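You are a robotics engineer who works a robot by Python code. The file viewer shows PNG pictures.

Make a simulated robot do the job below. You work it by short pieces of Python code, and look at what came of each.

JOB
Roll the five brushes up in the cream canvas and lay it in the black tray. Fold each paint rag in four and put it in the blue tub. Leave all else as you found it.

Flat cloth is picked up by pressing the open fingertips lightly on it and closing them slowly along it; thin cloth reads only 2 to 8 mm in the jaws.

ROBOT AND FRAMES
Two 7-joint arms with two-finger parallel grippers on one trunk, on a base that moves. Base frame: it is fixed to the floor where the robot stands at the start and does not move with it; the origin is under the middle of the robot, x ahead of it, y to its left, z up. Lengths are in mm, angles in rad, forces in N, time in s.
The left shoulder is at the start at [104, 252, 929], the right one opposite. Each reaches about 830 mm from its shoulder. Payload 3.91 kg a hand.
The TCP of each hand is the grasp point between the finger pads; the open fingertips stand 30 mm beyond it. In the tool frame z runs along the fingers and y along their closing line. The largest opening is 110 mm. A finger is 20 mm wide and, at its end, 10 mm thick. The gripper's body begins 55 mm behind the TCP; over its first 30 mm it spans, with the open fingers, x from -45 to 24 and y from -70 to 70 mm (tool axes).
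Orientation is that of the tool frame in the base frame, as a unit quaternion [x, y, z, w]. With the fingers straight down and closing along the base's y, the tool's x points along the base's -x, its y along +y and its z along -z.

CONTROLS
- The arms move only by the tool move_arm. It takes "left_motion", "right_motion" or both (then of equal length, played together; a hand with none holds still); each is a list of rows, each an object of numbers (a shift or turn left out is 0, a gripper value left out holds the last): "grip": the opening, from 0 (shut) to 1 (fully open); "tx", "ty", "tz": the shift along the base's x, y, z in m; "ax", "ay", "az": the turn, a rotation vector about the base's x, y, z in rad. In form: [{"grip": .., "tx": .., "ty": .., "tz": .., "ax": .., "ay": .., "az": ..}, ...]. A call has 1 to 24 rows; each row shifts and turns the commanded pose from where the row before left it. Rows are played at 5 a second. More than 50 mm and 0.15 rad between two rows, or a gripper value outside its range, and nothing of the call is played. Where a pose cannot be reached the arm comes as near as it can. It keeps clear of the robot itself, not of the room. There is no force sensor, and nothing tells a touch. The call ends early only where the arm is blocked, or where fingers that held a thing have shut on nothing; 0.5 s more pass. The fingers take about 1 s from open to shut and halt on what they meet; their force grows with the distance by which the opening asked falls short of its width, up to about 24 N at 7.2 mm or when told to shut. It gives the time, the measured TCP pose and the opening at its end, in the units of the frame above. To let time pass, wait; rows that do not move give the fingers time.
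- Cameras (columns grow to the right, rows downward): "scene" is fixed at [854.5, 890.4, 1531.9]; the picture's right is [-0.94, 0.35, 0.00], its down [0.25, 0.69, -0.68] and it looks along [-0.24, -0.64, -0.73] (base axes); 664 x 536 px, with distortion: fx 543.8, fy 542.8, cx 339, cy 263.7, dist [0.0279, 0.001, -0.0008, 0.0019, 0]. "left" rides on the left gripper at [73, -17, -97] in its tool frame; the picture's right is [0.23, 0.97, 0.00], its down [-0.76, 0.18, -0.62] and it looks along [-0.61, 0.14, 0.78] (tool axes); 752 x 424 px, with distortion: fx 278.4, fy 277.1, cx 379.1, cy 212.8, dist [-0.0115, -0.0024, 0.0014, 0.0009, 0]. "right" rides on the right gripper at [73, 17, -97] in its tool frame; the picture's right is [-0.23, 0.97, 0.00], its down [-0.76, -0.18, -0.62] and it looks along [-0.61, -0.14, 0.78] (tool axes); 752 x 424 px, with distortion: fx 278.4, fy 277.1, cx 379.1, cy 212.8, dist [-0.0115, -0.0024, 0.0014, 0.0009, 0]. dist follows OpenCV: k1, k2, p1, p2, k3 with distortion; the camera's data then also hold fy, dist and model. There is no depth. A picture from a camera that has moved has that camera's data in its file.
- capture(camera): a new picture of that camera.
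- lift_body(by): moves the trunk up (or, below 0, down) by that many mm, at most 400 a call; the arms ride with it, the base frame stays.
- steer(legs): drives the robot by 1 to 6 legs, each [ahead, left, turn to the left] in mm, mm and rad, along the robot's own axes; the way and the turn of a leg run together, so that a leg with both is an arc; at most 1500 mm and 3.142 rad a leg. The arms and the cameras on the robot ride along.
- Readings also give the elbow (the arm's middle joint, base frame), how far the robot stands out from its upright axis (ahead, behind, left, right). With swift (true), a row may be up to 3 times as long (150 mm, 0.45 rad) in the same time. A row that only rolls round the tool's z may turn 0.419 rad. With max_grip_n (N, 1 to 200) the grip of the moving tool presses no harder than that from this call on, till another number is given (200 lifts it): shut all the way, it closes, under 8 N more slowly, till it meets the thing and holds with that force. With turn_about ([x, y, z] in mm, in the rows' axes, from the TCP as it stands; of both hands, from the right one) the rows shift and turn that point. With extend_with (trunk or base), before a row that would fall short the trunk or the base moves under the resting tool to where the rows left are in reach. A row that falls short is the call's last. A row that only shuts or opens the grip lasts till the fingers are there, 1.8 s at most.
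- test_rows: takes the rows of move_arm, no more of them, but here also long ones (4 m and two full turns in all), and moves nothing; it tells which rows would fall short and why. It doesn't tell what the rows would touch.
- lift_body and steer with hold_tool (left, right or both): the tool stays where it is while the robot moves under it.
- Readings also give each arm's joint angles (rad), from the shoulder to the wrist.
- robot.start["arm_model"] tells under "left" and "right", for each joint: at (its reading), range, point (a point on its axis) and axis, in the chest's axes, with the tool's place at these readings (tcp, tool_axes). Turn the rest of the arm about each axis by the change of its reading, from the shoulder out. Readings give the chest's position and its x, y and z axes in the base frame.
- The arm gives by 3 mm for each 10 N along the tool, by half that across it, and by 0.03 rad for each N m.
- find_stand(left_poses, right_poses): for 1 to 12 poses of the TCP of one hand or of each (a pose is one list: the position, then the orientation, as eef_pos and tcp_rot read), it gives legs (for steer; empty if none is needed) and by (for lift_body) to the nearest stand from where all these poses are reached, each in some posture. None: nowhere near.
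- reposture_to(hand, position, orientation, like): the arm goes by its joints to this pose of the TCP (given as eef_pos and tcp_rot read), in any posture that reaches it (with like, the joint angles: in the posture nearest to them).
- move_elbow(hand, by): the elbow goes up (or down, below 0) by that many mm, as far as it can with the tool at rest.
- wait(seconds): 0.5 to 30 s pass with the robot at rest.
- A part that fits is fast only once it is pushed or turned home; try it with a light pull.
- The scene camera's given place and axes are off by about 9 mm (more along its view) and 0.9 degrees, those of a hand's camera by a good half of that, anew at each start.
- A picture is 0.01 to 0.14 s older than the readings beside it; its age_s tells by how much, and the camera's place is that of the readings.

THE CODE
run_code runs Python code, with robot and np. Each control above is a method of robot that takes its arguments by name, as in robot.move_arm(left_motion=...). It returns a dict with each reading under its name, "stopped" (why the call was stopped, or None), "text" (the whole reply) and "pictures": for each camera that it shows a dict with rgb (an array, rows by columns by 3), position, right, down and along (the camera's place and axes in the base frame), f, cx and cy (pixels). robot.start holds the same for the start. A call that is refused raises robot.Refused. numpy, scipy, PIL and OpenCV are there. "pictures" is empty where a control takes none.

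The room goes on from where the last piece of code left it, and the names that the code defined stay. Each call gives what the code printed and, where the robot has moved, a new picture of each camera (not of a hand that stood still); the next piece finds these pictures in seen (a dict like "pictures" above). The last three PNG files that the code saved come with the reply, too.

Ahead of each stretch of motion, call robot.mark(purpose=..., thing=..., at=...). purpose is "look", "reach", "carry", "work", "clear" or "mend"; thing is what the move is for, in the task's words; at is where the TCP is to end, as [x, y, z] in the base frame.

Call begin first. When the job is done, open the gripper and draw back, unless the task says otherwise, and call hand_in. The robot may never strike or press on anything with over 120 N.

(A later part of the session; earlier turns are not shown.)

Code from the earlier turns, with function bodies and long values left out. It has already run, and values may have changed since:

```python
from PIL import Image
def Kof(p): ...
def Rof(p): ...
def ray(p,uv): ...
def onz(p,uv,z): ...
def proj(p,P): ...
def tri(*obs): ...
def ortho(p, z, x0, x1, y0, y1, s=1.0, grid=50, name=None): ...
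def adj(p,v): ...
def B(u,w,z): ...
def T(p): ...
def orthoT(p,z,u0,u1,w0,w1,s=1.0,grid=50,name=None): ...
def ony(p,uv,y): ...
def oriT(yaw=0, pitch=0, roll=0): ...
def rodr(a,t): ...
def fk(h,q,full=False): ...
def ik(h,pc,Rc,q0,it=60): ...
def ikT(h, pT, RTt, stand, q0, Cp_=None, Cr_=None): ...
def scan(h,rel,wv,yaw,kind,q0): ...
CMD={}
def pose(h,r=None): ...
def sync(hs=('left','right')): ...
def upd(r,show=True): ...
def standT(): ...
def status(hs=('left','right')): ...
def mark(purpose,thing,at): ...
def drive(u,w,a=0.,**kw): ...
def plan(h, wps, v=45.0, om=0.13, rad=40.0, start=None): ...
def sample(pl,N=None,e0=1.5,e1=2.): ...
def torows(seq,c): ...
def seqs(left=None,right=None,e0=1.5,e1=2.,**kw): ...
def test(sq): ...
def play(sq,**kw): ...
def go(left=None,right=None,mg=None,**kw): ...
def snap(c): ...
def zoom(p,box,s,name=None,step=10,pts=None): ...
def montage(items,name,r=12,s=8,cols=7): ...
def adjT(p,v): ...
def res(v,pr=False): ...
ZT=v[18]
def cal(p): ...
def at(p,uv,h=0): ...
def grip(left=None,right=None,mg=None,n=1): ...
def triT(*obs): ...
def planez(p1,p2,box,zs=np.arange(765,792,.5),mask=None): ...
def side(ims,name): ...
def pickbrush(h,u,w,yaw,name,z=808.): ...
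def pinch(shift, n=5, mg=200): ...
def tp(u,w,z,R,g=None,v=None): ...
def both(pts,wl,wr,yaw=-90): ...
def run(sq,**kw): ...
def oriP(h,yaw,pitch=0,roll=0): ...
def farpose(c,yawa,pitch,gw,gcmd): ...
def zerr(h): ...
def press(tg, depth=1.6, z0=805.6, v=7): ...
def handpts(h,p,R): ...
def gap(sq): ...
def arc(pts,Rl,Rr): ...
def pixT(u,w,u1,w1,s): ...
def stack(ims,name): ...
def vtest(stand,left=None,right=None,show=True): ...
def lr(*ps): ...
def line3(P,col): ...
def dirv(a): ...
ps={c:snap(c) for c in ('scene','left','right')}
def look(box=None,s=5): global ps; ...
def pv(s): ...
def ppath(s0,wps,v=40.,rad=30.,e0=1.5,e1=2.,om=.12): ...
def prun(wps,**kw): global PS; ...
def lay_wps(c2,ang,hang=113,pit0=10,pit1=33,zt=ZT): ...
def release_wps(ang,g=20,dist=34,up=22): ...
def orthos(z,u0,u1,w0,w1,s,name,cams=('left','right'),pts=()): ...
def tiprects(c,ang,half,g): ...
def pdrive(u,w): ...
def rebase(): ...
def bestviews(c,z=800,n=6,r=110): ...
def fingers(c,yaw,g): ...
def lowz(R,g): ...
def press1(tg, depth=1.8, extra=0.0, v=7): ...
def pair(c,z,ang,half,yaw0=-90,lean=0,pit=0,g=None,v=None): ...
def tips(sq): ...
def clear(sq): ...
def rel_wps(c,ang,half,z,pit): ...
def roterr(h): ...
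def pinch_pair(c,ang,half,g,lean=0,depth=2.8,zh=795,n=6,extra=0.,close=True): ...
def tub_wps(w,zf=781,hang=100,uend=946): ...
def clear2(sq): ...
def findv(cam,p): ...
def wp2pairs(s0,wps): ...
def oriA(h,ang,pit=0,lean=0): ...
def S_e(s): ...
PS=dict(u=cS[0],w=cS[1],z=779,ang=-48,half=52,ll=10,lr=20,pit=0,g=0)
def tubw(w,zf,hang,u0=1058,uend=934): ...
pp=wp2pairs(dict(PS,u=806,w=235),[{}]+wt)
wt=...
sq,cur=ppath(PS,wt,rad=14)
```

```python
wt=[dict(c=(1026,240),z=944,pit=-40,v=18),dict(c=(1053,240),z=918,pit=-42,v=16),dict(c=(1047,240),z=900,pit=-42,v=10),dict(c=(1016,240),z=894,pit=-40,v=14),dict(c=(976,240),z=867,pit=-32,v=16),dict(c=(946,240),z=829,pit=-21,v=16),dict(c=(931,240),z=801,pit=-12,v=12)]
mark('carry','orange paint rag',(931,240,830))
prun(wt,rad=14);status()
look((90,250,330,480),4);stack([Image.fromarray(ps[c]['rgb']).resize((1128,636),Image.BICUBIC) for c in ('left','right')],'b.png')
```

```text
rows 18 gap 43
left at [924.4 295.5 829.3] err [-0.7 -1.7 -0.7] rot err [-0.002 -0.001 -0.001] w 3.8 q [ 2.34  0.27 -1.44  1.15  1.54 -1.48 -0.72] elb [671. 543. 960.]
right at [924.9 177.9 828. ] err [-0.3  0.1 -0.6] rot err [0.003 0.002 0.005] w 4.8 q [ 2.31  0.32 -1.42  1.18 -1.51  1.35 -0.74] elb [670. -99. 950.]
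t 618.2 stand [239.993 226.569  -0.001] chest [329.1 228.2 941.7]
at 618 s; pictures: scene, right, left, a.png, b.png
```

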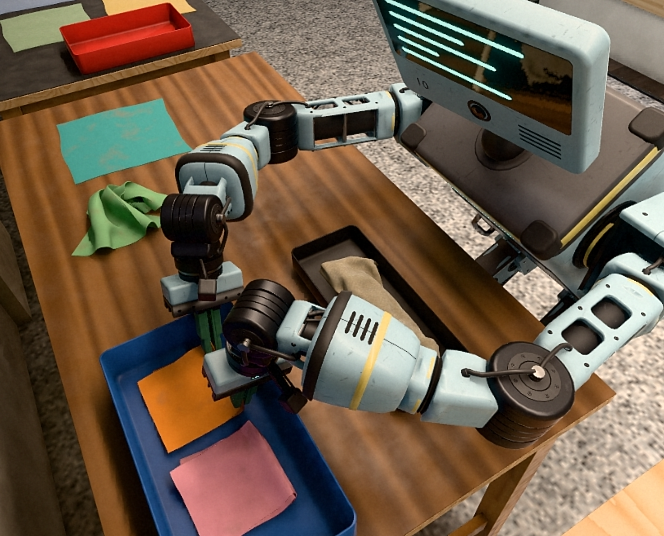

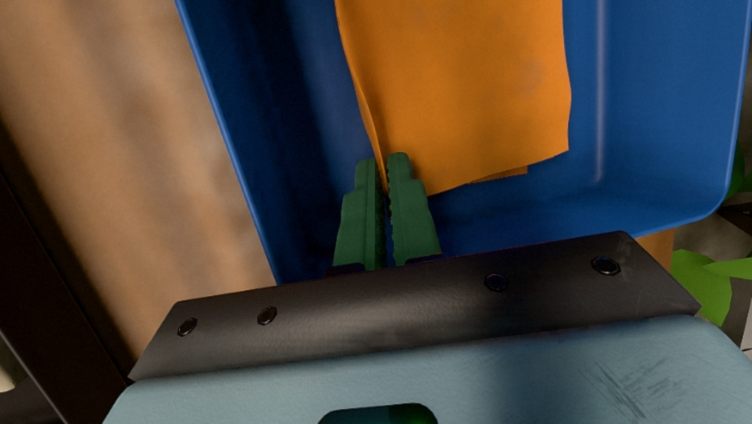

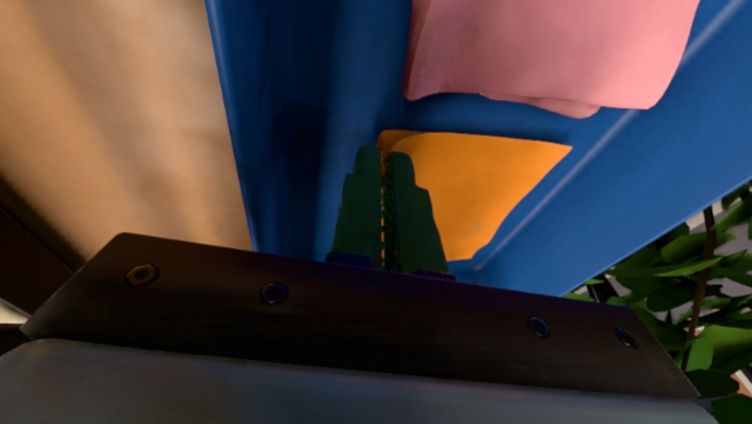

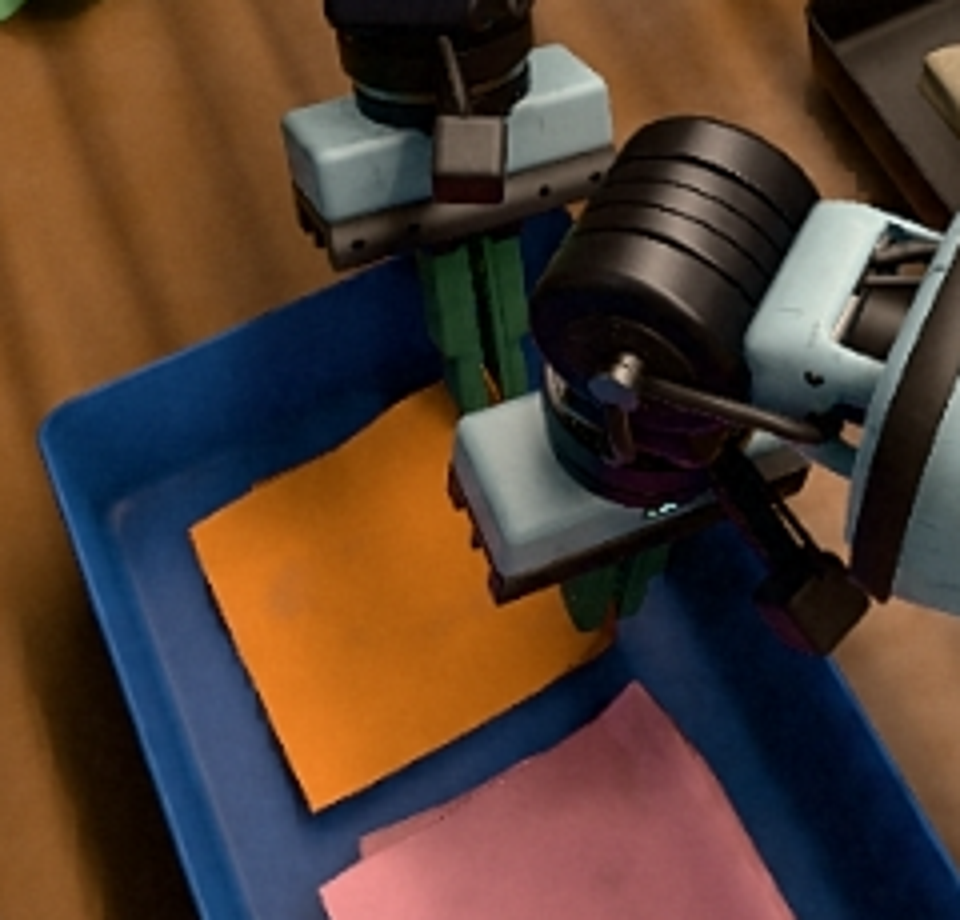

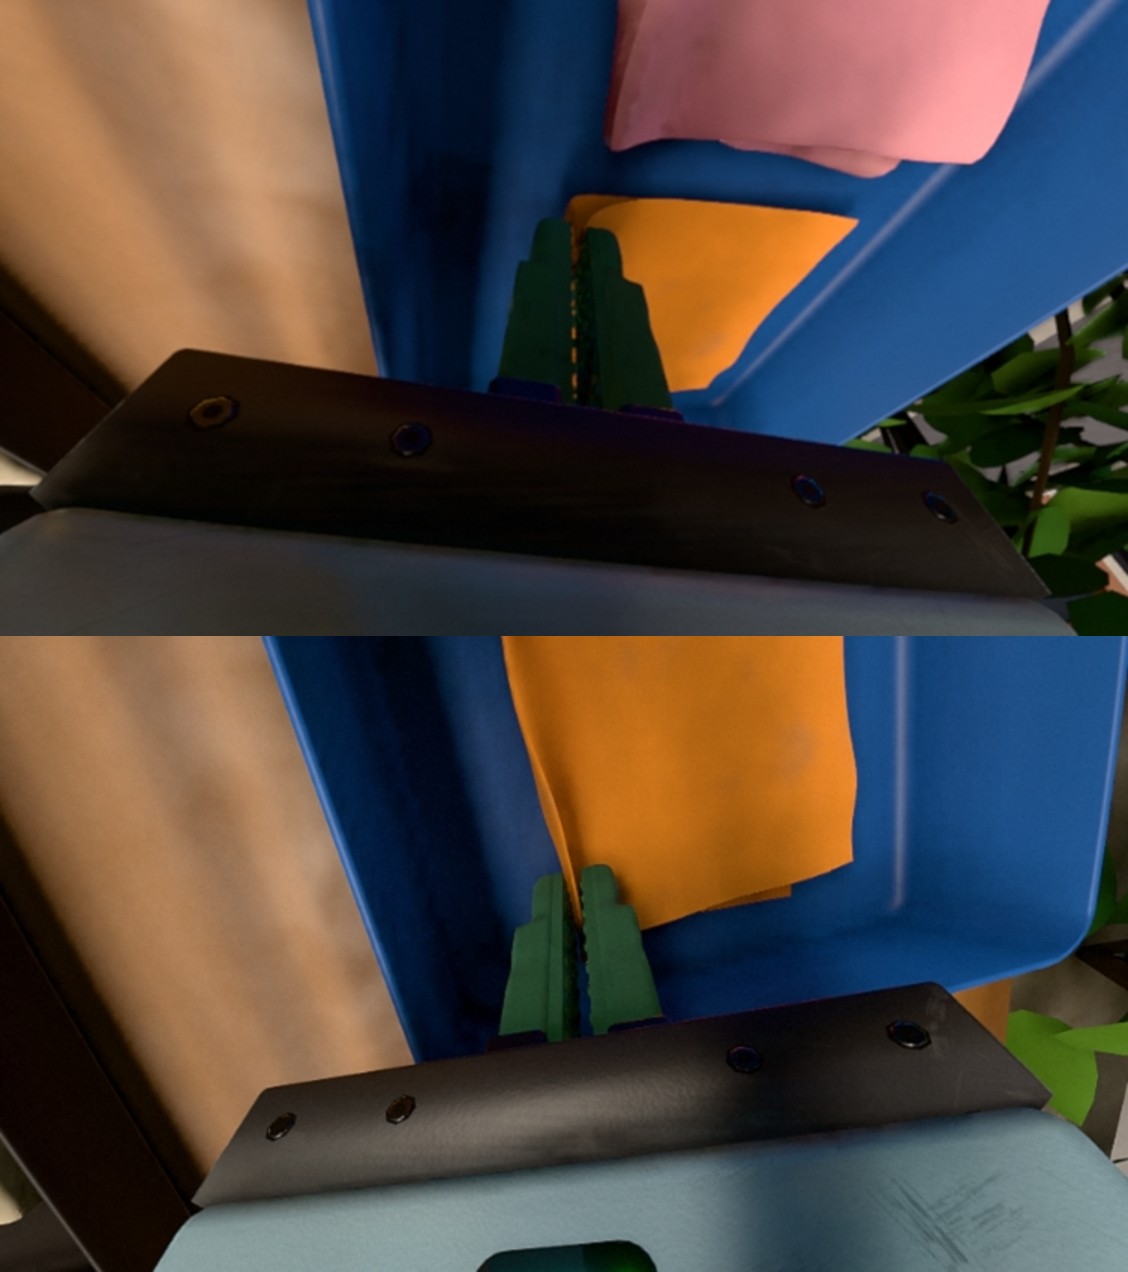

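```python
wr=[dict(g=22,z=802,pit=-9,v=2),dict(c=(920,240),z=814,half=58,pit=-4,v=10),dict(c=(922,240),z=850,half=62,pit=-4,v=22),dict(c=(880,225),z=915,half=80,ll=4,lr=10,pit=-12,g=40,v=36)]
sq,cur=ppath(PS,wr,rad=12);print(len(sq['left']),clear2(sq),test(sq))
mark('clear','orange paint rag',(880,225,945))
prun(wr,rad=12);status()
look((90,250,330,480),4);stack([Image.fromarray(ps[c]['rgb']).resize((1128,636),Image.BICUBIC) for c in ('left','right')],'b.png')
```

```text
10 {'left': 14, 'right': 14} every row is in reach
rows 10 gap 43
left at [873.7 305.6 944. ] err [-0.4 -1.5 -0.3] rot err [-0.002 -0.005 -0.002] w 38.6 q [ 2.54  0.29 -1.39  1.25  1.62 -1.72 -0.6 ] elb [ 657.  548. 1026.]
right at [873.5 139.5 943.1] err [-0.5 -0.3 -0.8] rot err [-0.002  0.003 -0.003] w 40.9 q [ 2.54  0.38 -1.4   1.31 -1.46  1.64 -0.61] elb [ 651. -118. 1023.]
t 620.7 stand [240.091 226.551  -0.001] chest [328.6 228.1 943.4]
at 621 s; pictures: scene, right, left, a.png, b.png
```

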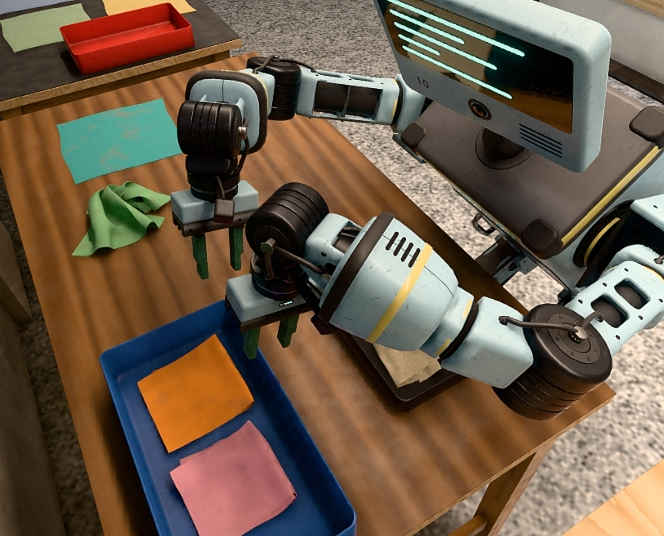

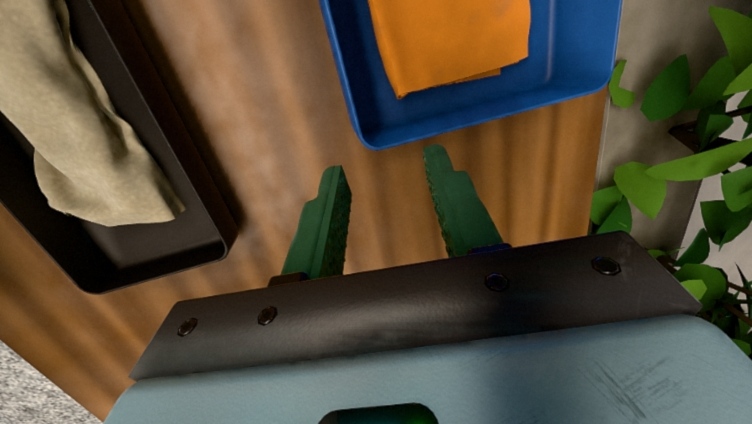

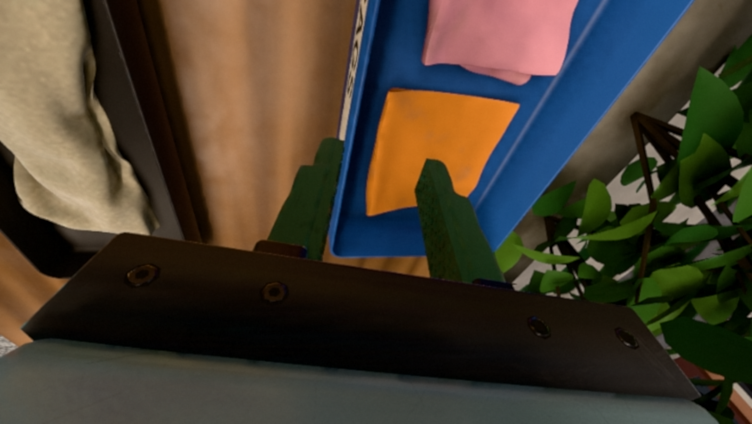

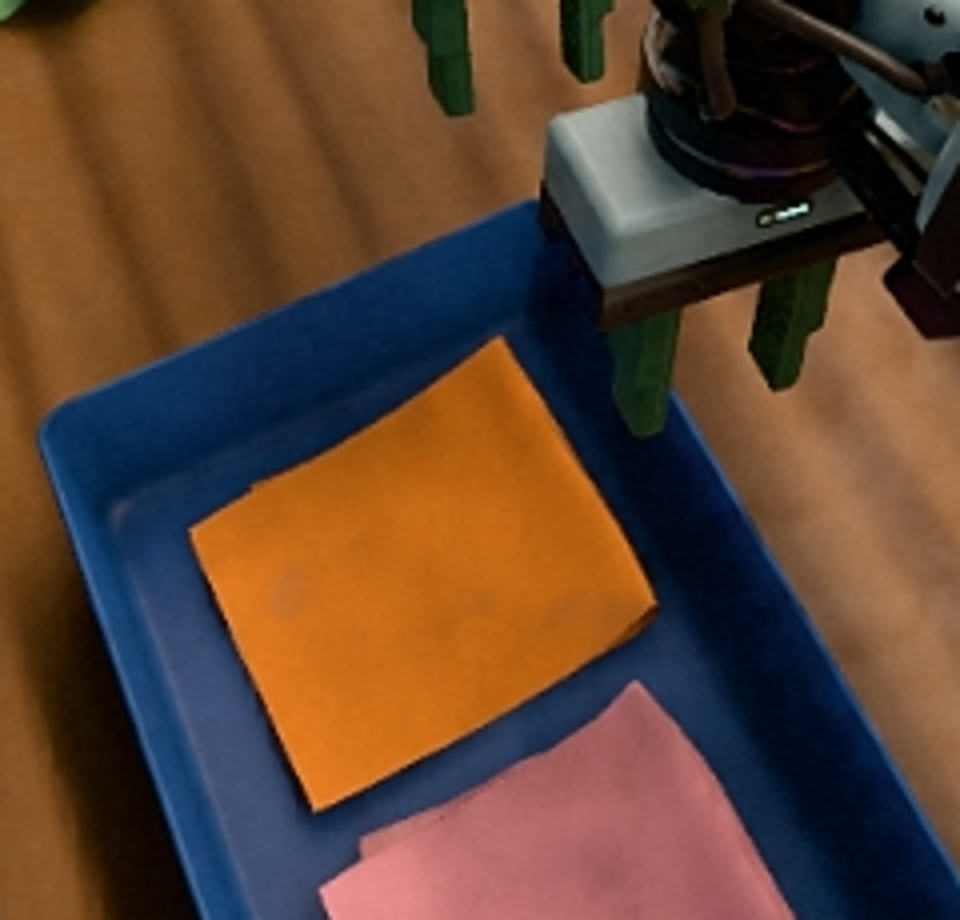

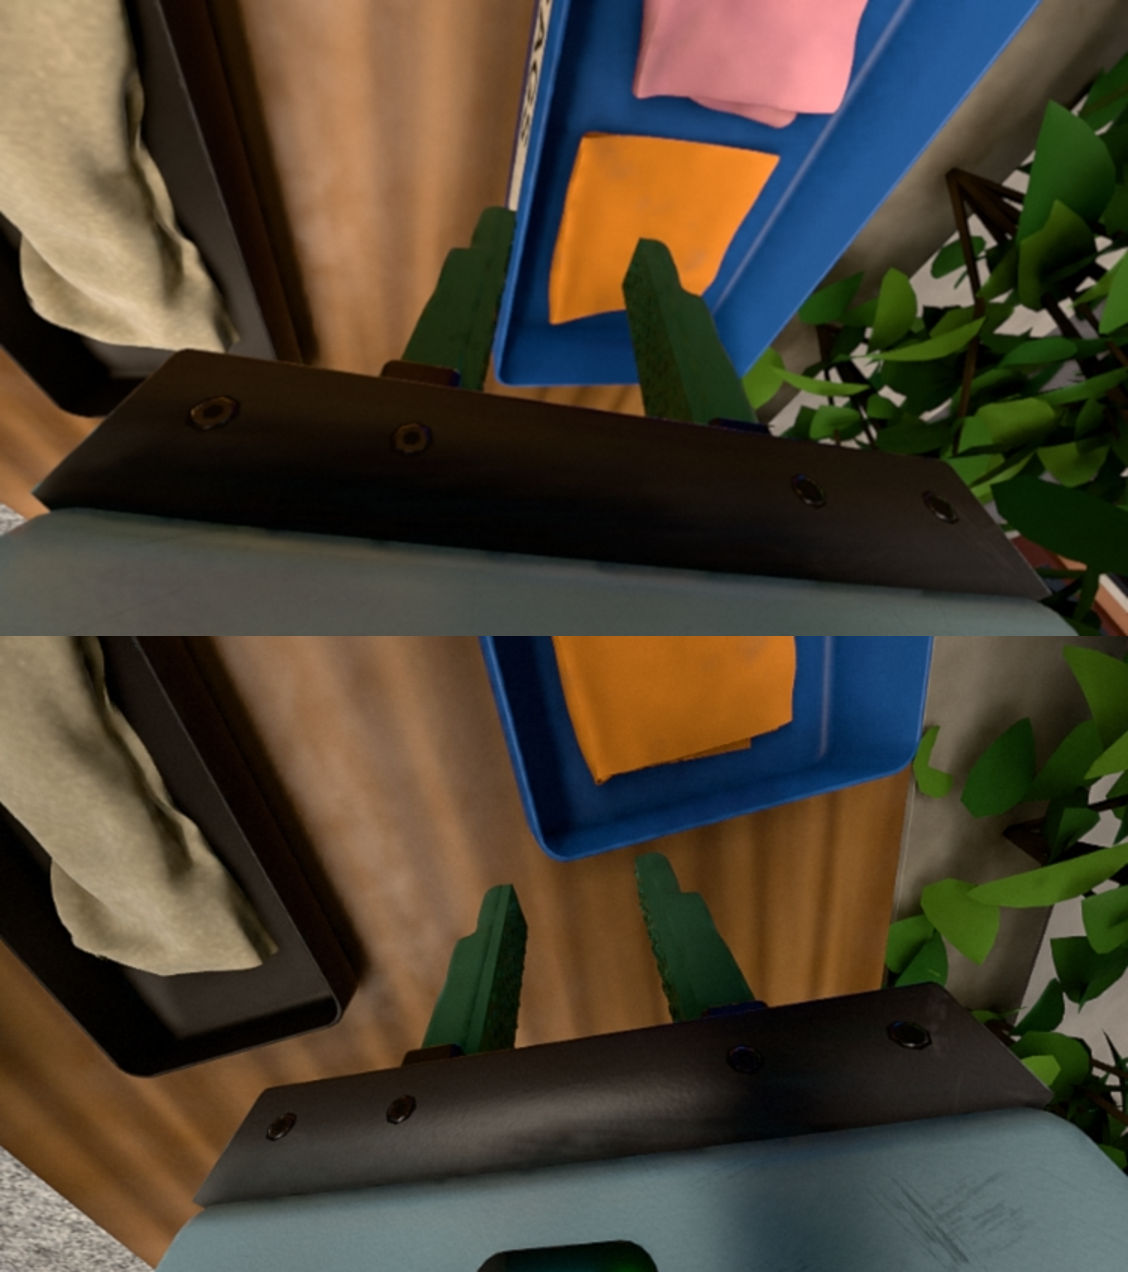

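```python
cT=np.array([885.,-502])
seq=[pair((800,-460),900,-2,110,pit=-6),pair(cT,825,-3,126),pair(cT,778,-3,120),pair(cT,900,0,120,pit=0),pair((760,-540),925,25,120,pit=4),pair((650,-574),922,42,120,pit=6)]
for st in [(240,-430),(240,-400)]: vtest(st,**lr(*seq))
orthos(779,700,1080,-690,-310,2.2,'c.png',cams=('scene',))
```

```text
(240, -430) gaps [83, 114, 102, 102, 102, 102] -> every row is in reach
(240, -400) gaps [83, 114, 102, 102, 102, 102] -> every row is in reach
at 621 s; pictures: scene, c.png
```

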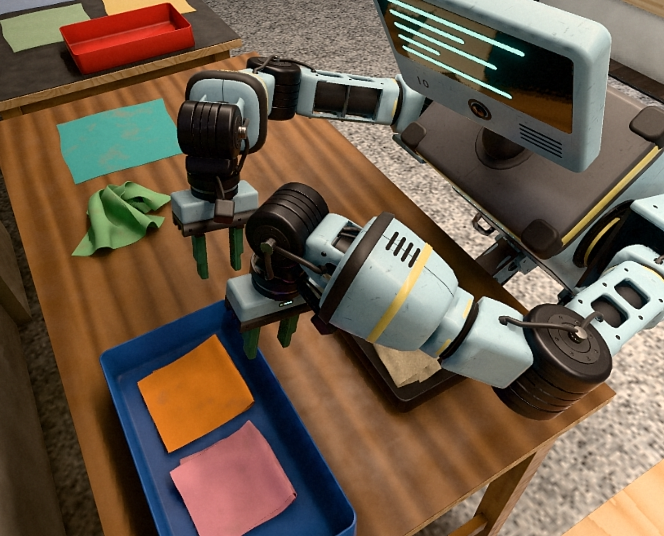

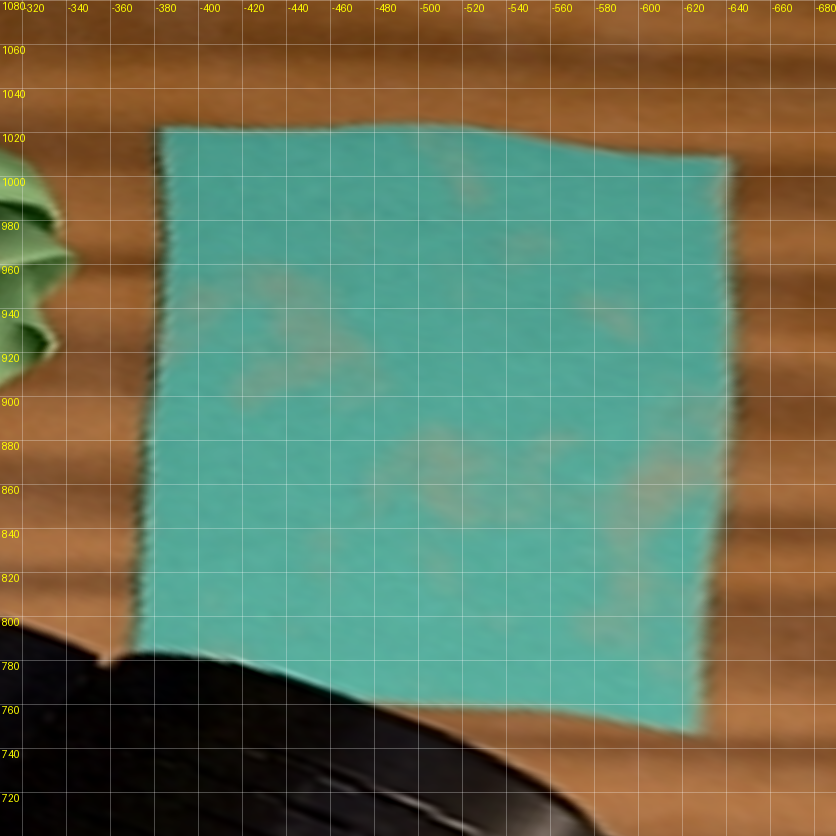

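```python
mark('reach','teal paint rag',(885,-505,855))
pdrive(236,-410);rebase();sync();status()
prun([dict(c=(884,-490),z=870,ang=-2,half=118,ll=1,lr=3,pit=-4,g=50,v=40),dict(c=(885,-506),z=826,ang=-3,half=128,ll=0,lr=0,pit=0,g=52,v=28)]);status()
look((30,70,230,220),5)
orthos(779,720,1060,-690,-330,2.2,'c.png',cams=('left','right'),pts=tiprects((885,-506),-3,120,52))
```

```text
None [   2.878 -632.399]
left at [ 873.2 -323.9  943.7] err [0. 0. 0.] rot err [0. 0. 0.] w 38.6 q [ 2.54  0.29 -1.39  1.25  1.62 -1.73 -0.6 ] elb [ 654.  -82. 1026.]
right at [ 874.6 -490.5  943.4] err [0. 0. 0.] rot err [0. 0. 0.] w 40.9 q [ 2.54  0.38 -1.4   1.31 -1.45  1.64 -0.61] elb [ 655. -750. 1023.]
t 626.7 stand [ 242.969 -405.848    0.011] chest [ 329.3 -406.2  943.5]
rows 7 gap 65
left at [ 892.  -377.7  855.8] err [-0.   0.5 -0.2] rot err [-0.002 -0.001 -0.001] w 52.6 q [ 2.41  0.02 -1.44  0.86  1.61 -1.77 -0.78] elb [ 672. -172.  984.]
right at [ 878.  -633.7  855.9] err [-0.3  0.1 -0.1] rot err [ 0.001 -0.001 -0.001] w 52.6 q [ 2.42  0.59 -1.49  1.31 -1.48  1.78 -0.77] elb [ 637. -816.  981.]
t 628.6 stand [ 242.969 -405.848    0.011] chest [ 329.4 -405.9  943.5]
at 629 s; pictures: scene, right, left, a.png, c.png
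```

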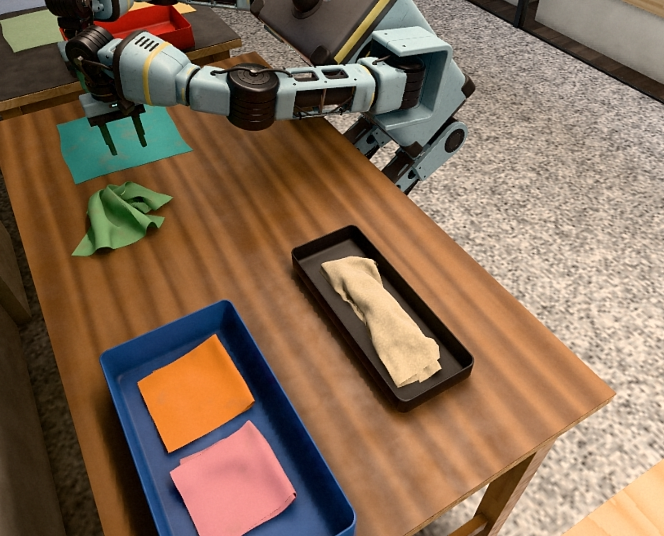

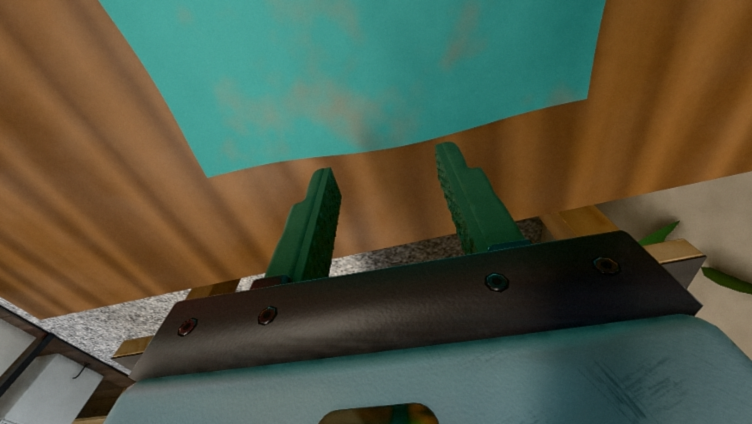

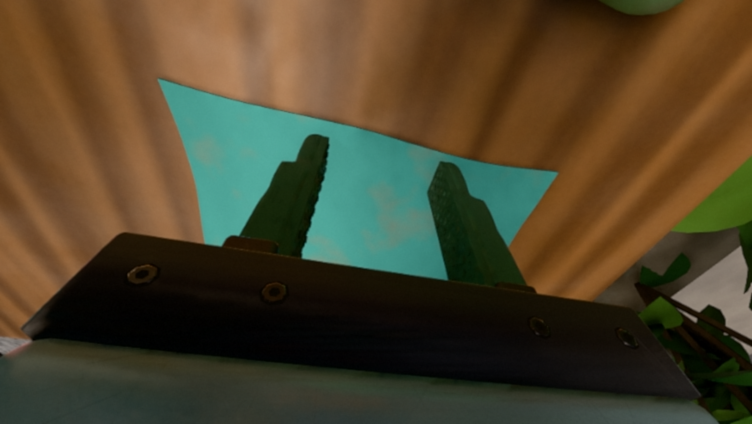

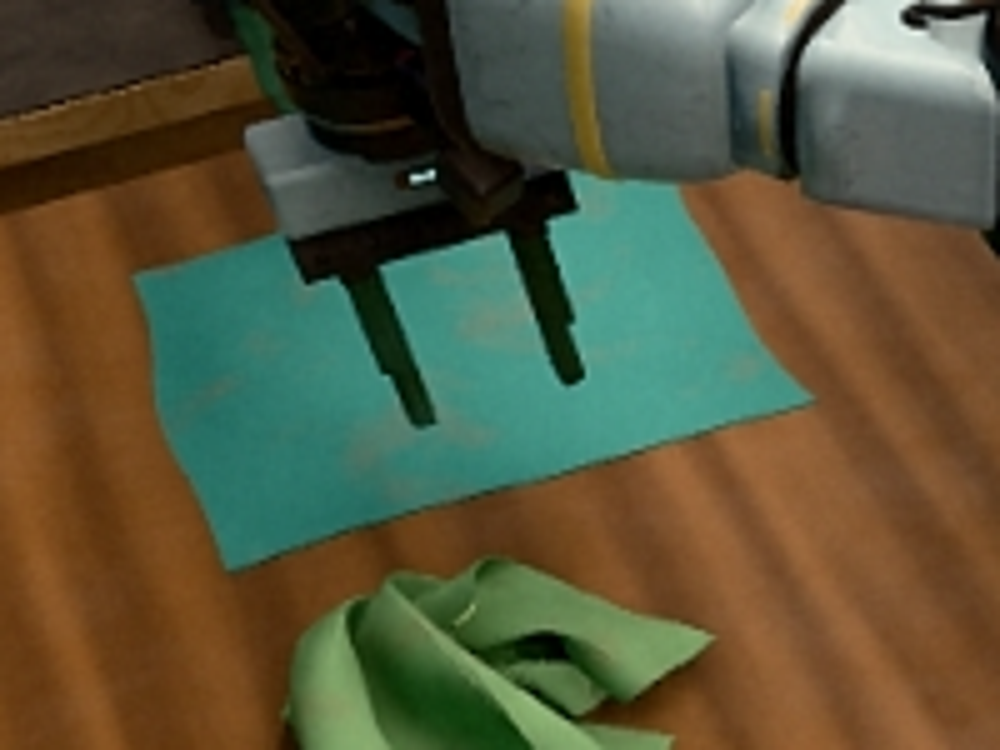

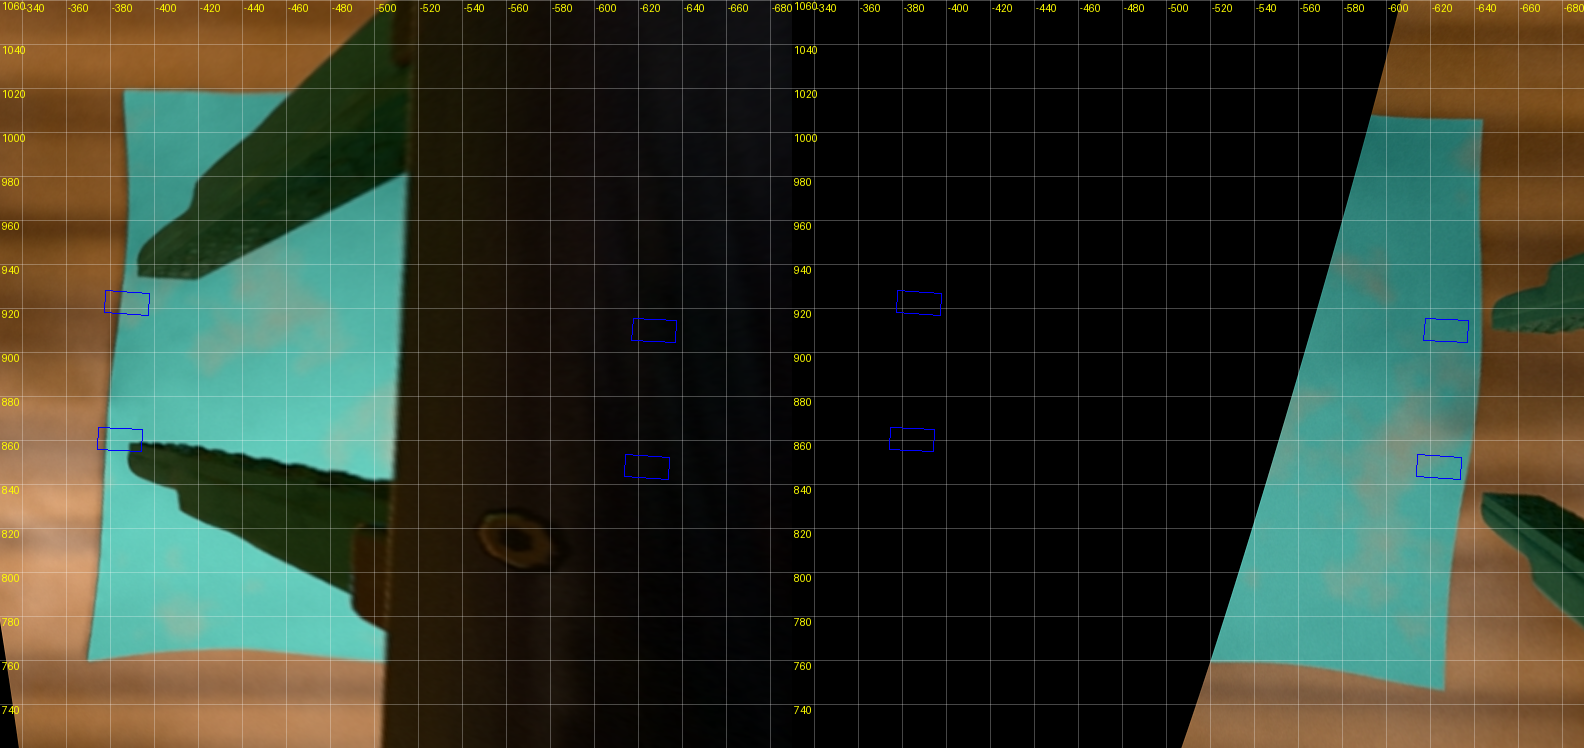

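```python
cT=np.array([881.5,-511])
mark('reach','teal paint rag',(*cT,808))
pinch_pair(cT,-3,120,52,depth=2.7,extra=0)
PS=dict(u=cT[0],w=cT[1],z=777,ang=-3,half=120,ll=0,lr=0,pit=0,g=0)
look((30,70,230,220),5);side([zoom(ps[c],(130,30,630,280),1.6,step=0) for c in ('left','right')],'b.png')
```

```text
give {'left': 1.0, 'right': 2.0} z {'left': 806.6, 'right': 807.6} tilt {'left': -0.0013, 'right': -0.0002}
give {'left': 2.5, 'right': 2.0} z {'left': 806.4, 'right': 807.6} tilt {'left': -0.0041, 'right': -0.0002}
left at [ 887.4 -391.3  806.5] err [-0.7 -0.1  2.9] rot err [-0.002  0.002 -0.001] w 8.5 q [ 2.34  0.02 -1.49  0.91  1.6  -1.69 -0.74] elb [ 674. -173.  960.]
right at [ 874.9 -630.8  807.5] err [-0.3  0.1  1.6] rot err [ 0.003 -0.002  0.002] w 2.7 q [ 2.36  0.62 -1.53  1.38 -1.51  1.68 -0.74] elb [ 636. -823.  961.]
t 639.6 stand [ 242.969 -405.848    0.011] chest [ 328.9 -405.9  943.3]
at 640 s; pictures: scene, right, left, a.png, b.png
```

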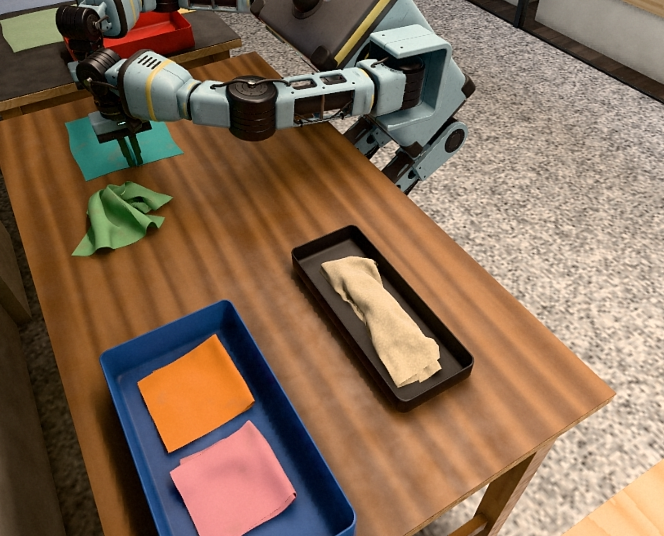

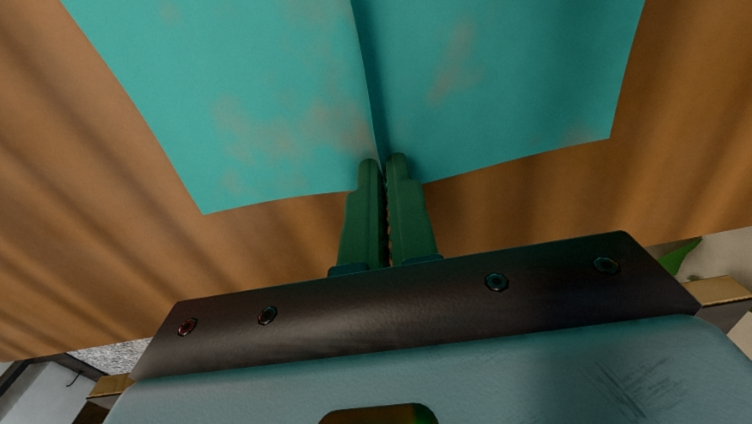

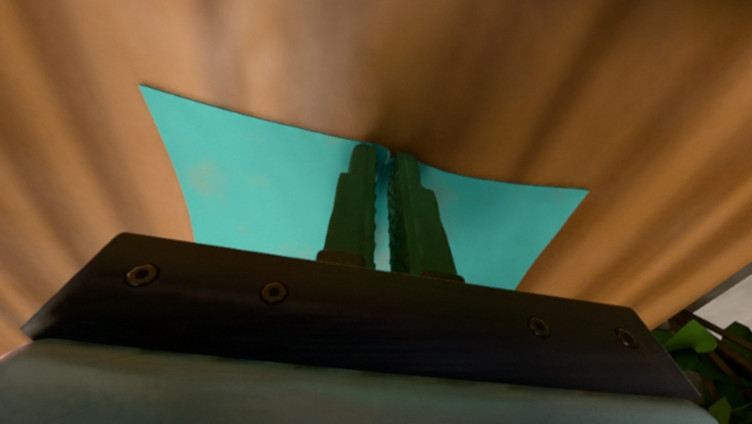

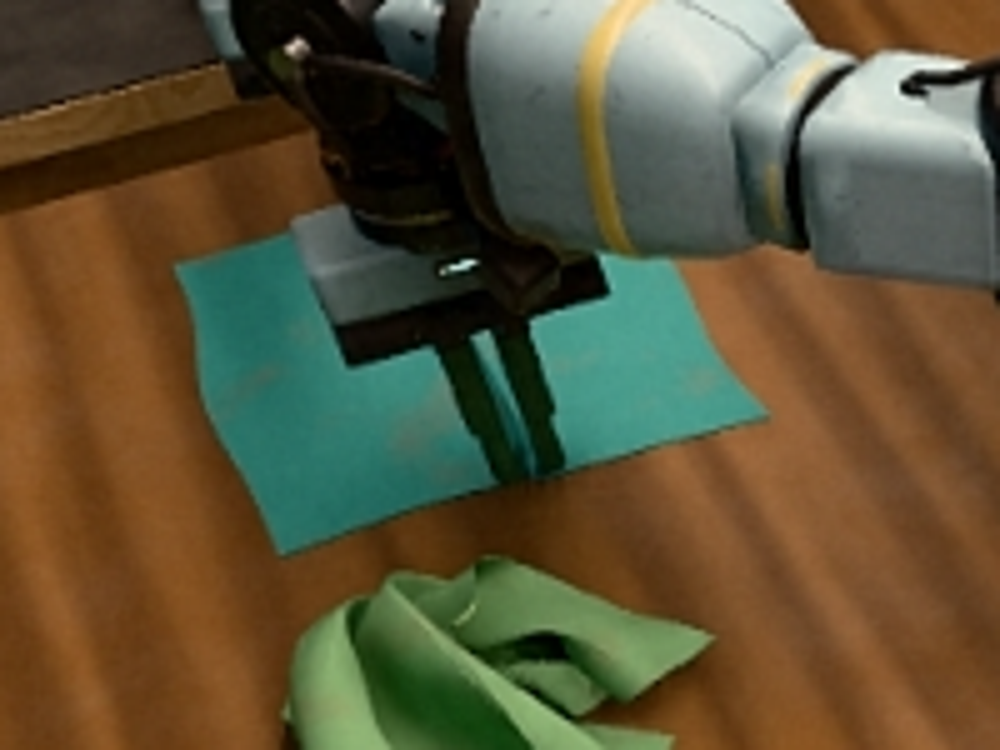

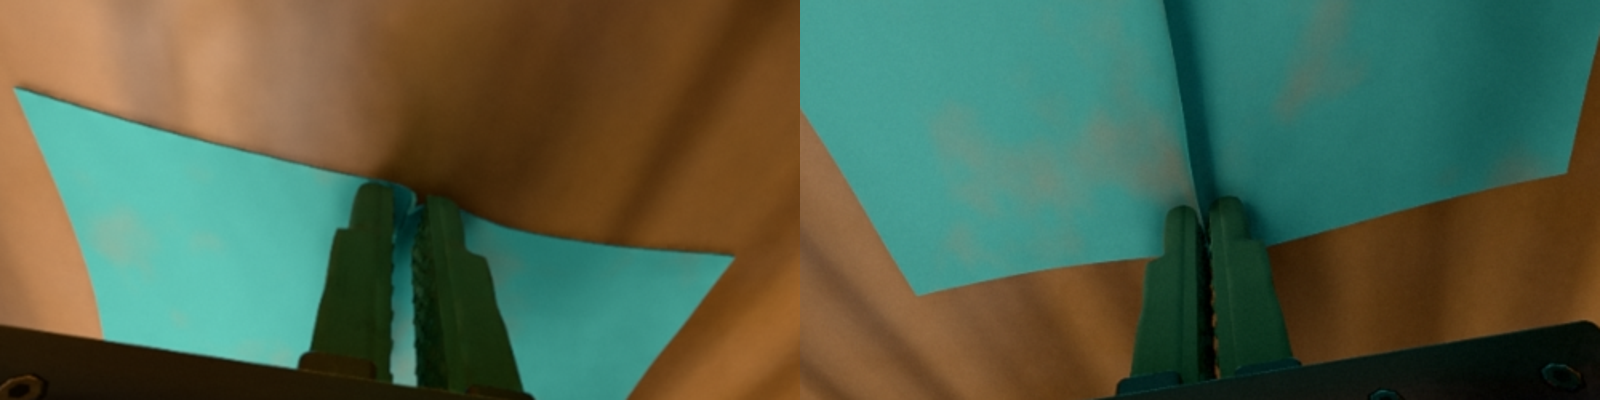

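```python
ang=42;d=dirv(ang);c0=np.array([651.,-556]);c2=c0+80*d;ce=c2+64*d
mark('work','teal paint rag',(*c0,945))
prun([dict(z=815,v=18),dict(c=(862,-514),z=900,ang=2,pit=0,v=30),dict(c=(760,-536),z=918,ang=24,pit=3,v=36),dict(c=c0,z=914,ang=42,half=121,pit=6,v=30)]);status()
look((100,20,300,200),5);side([zoom(ps[c],(300,40,470,200),4.5,step=0) for c in ('left','right')],'b.png')
```

```text
rows 16 gap 102
left at [ 572.2 -464.3  944.3] err [-0.3 -0.5  0.5] rot err [ 0.004  0.002 -0.   ] w 2.2 q [ 2.68  0.08 -1.31  1.84  2.12 -1.62  1.01] elb [ 644. -153. 1074.]
right at [ 734.2 -643.8  944.5] err [-0.2  0.   0.7] rot err [-0.002  0.003  0.002] w 2.7 q [ 2.62  0.78 -1.43  1.77 -1.19  2.   -1.22] elb [ 588. -870. 1025.]
t 643.2 stand [ 242.969 -405.848    0.011] chest [ 328.9 -405.9  944.4]
at 644 s; pictures: scene, right, left, a.png, b.png
```

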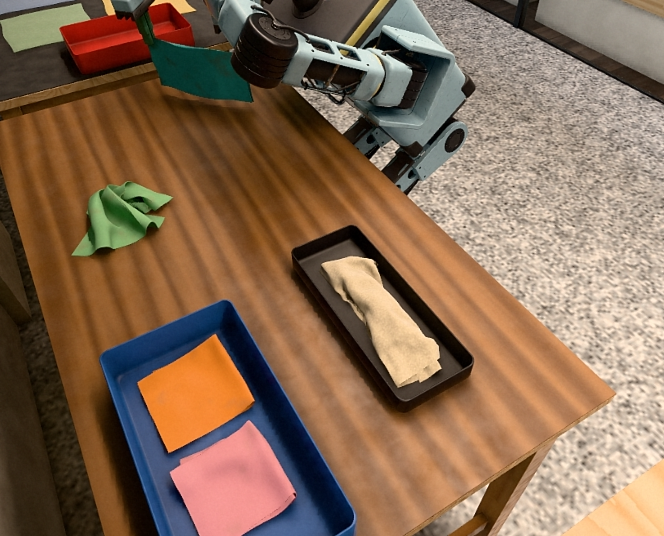

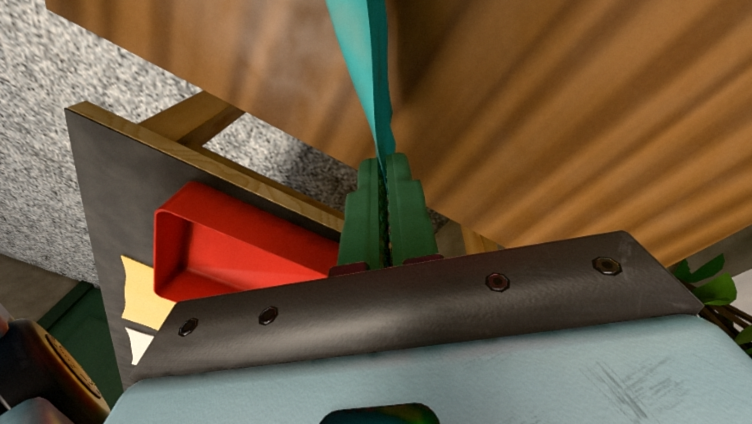

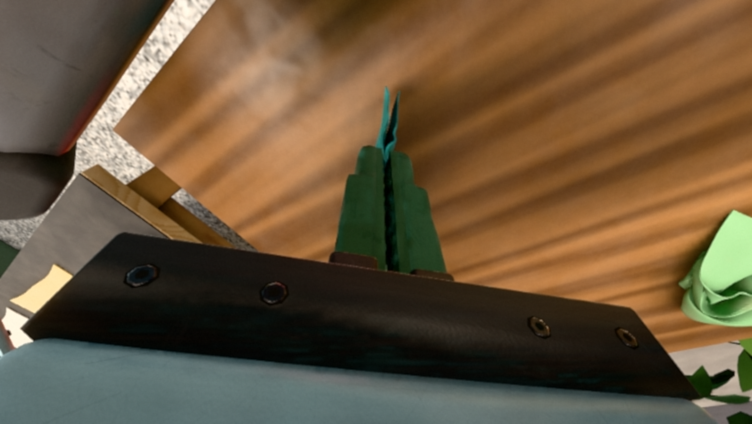

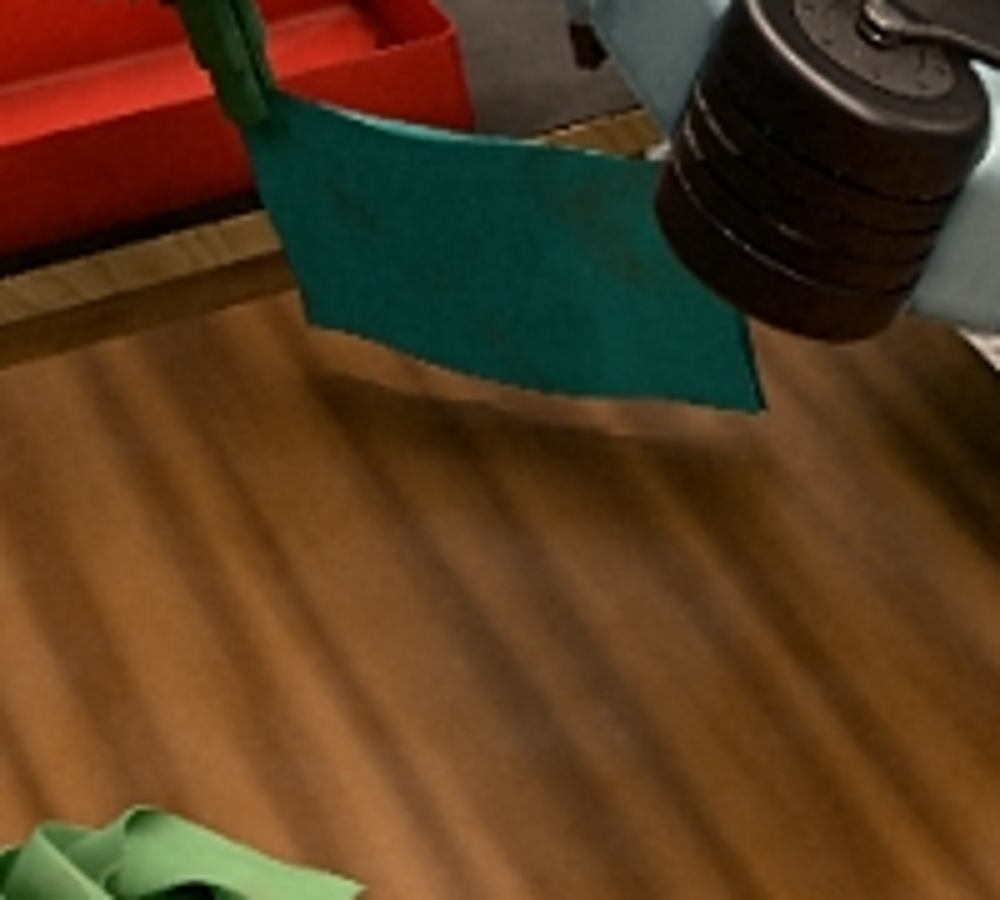

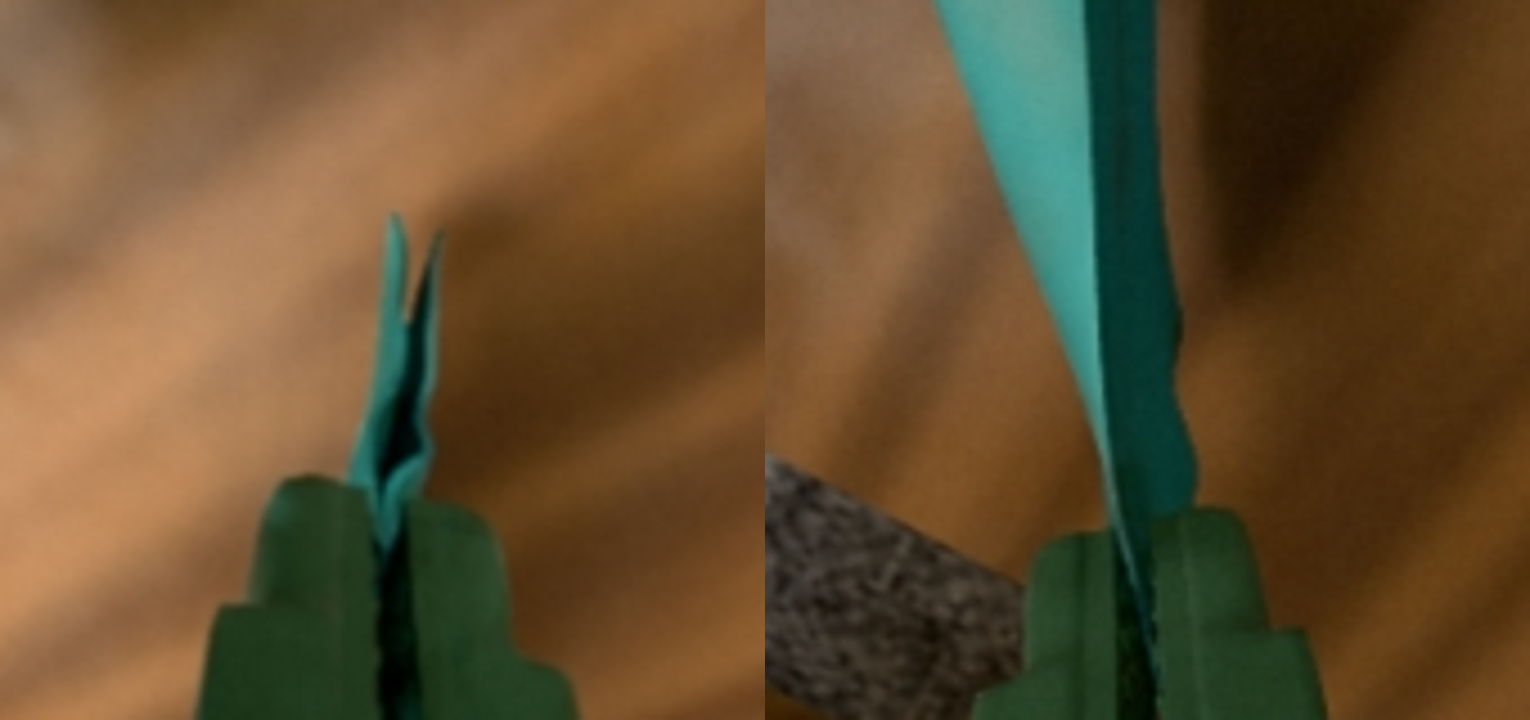

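```python
print(triT((ps['left'],(397,91)),(ps['scene'],(251,102))))
wp=[dict(c=c0+12*d,z=ZT+117,pit=9,v=16),dict(c=c0+34*d,z=ZT+102,pit=13,v=16),dict(c=c0+98*d,z=ZT+43,pit=25,v=22),dict(c=c0+140*d,z=ZT+13,pit=32,v=16)]
ce=c0+140*d;cs=ce-48*d
wq=rel_wps(ce,ang,121,790.4,32)+[dict(c=cs,z=862,ang=-3,half=90,ll=6,lr=12,pit=0,g=50,v=36),dict(z=832,ang=-48,half=56,ll=10,lr=21,g=62,v=34)]
sq,cur=ppath(PS,wp+wq);print(test(sq))
mark('work','teal paint rag',(*ce,815))
prun(wp,rad=16);status()
look((80,40,280,200),5);stack([Image.fromarray(ps[c]['rgb']) for c in ('left','right')],'b.png')
```

```text
(array([ 565.1, -461.1,  793.8]), [1.5, 1.5])
every row is in reach
rows 13 gap 104
left at [ 686.4 -362.   816. ] err [ 0.3 -0.4  0.3] rot err [-0.003 -0.003 -0.004] w 2.2 q [ 2.2   0.51 -1.35  1.8   2.07 -1.51  0.47] elb [645. -14. 917.]
right at [ 847.4 -541.6  816.4] err [-0.5 -0.   0.5] rot err [ 0.003 -0.003 -0.002] w 2.5 q [ 2.55  0.07 -2.07  0.88 -1.06  1.96 -1.61] elb [ 671. -652. 1012.]
t 646.7 stand [ 242.969 -405.848    0.011] chest [ 329.3 -405.7  943.4]
at 647 s; pictures: scene, right, left, a.png, b.png
```

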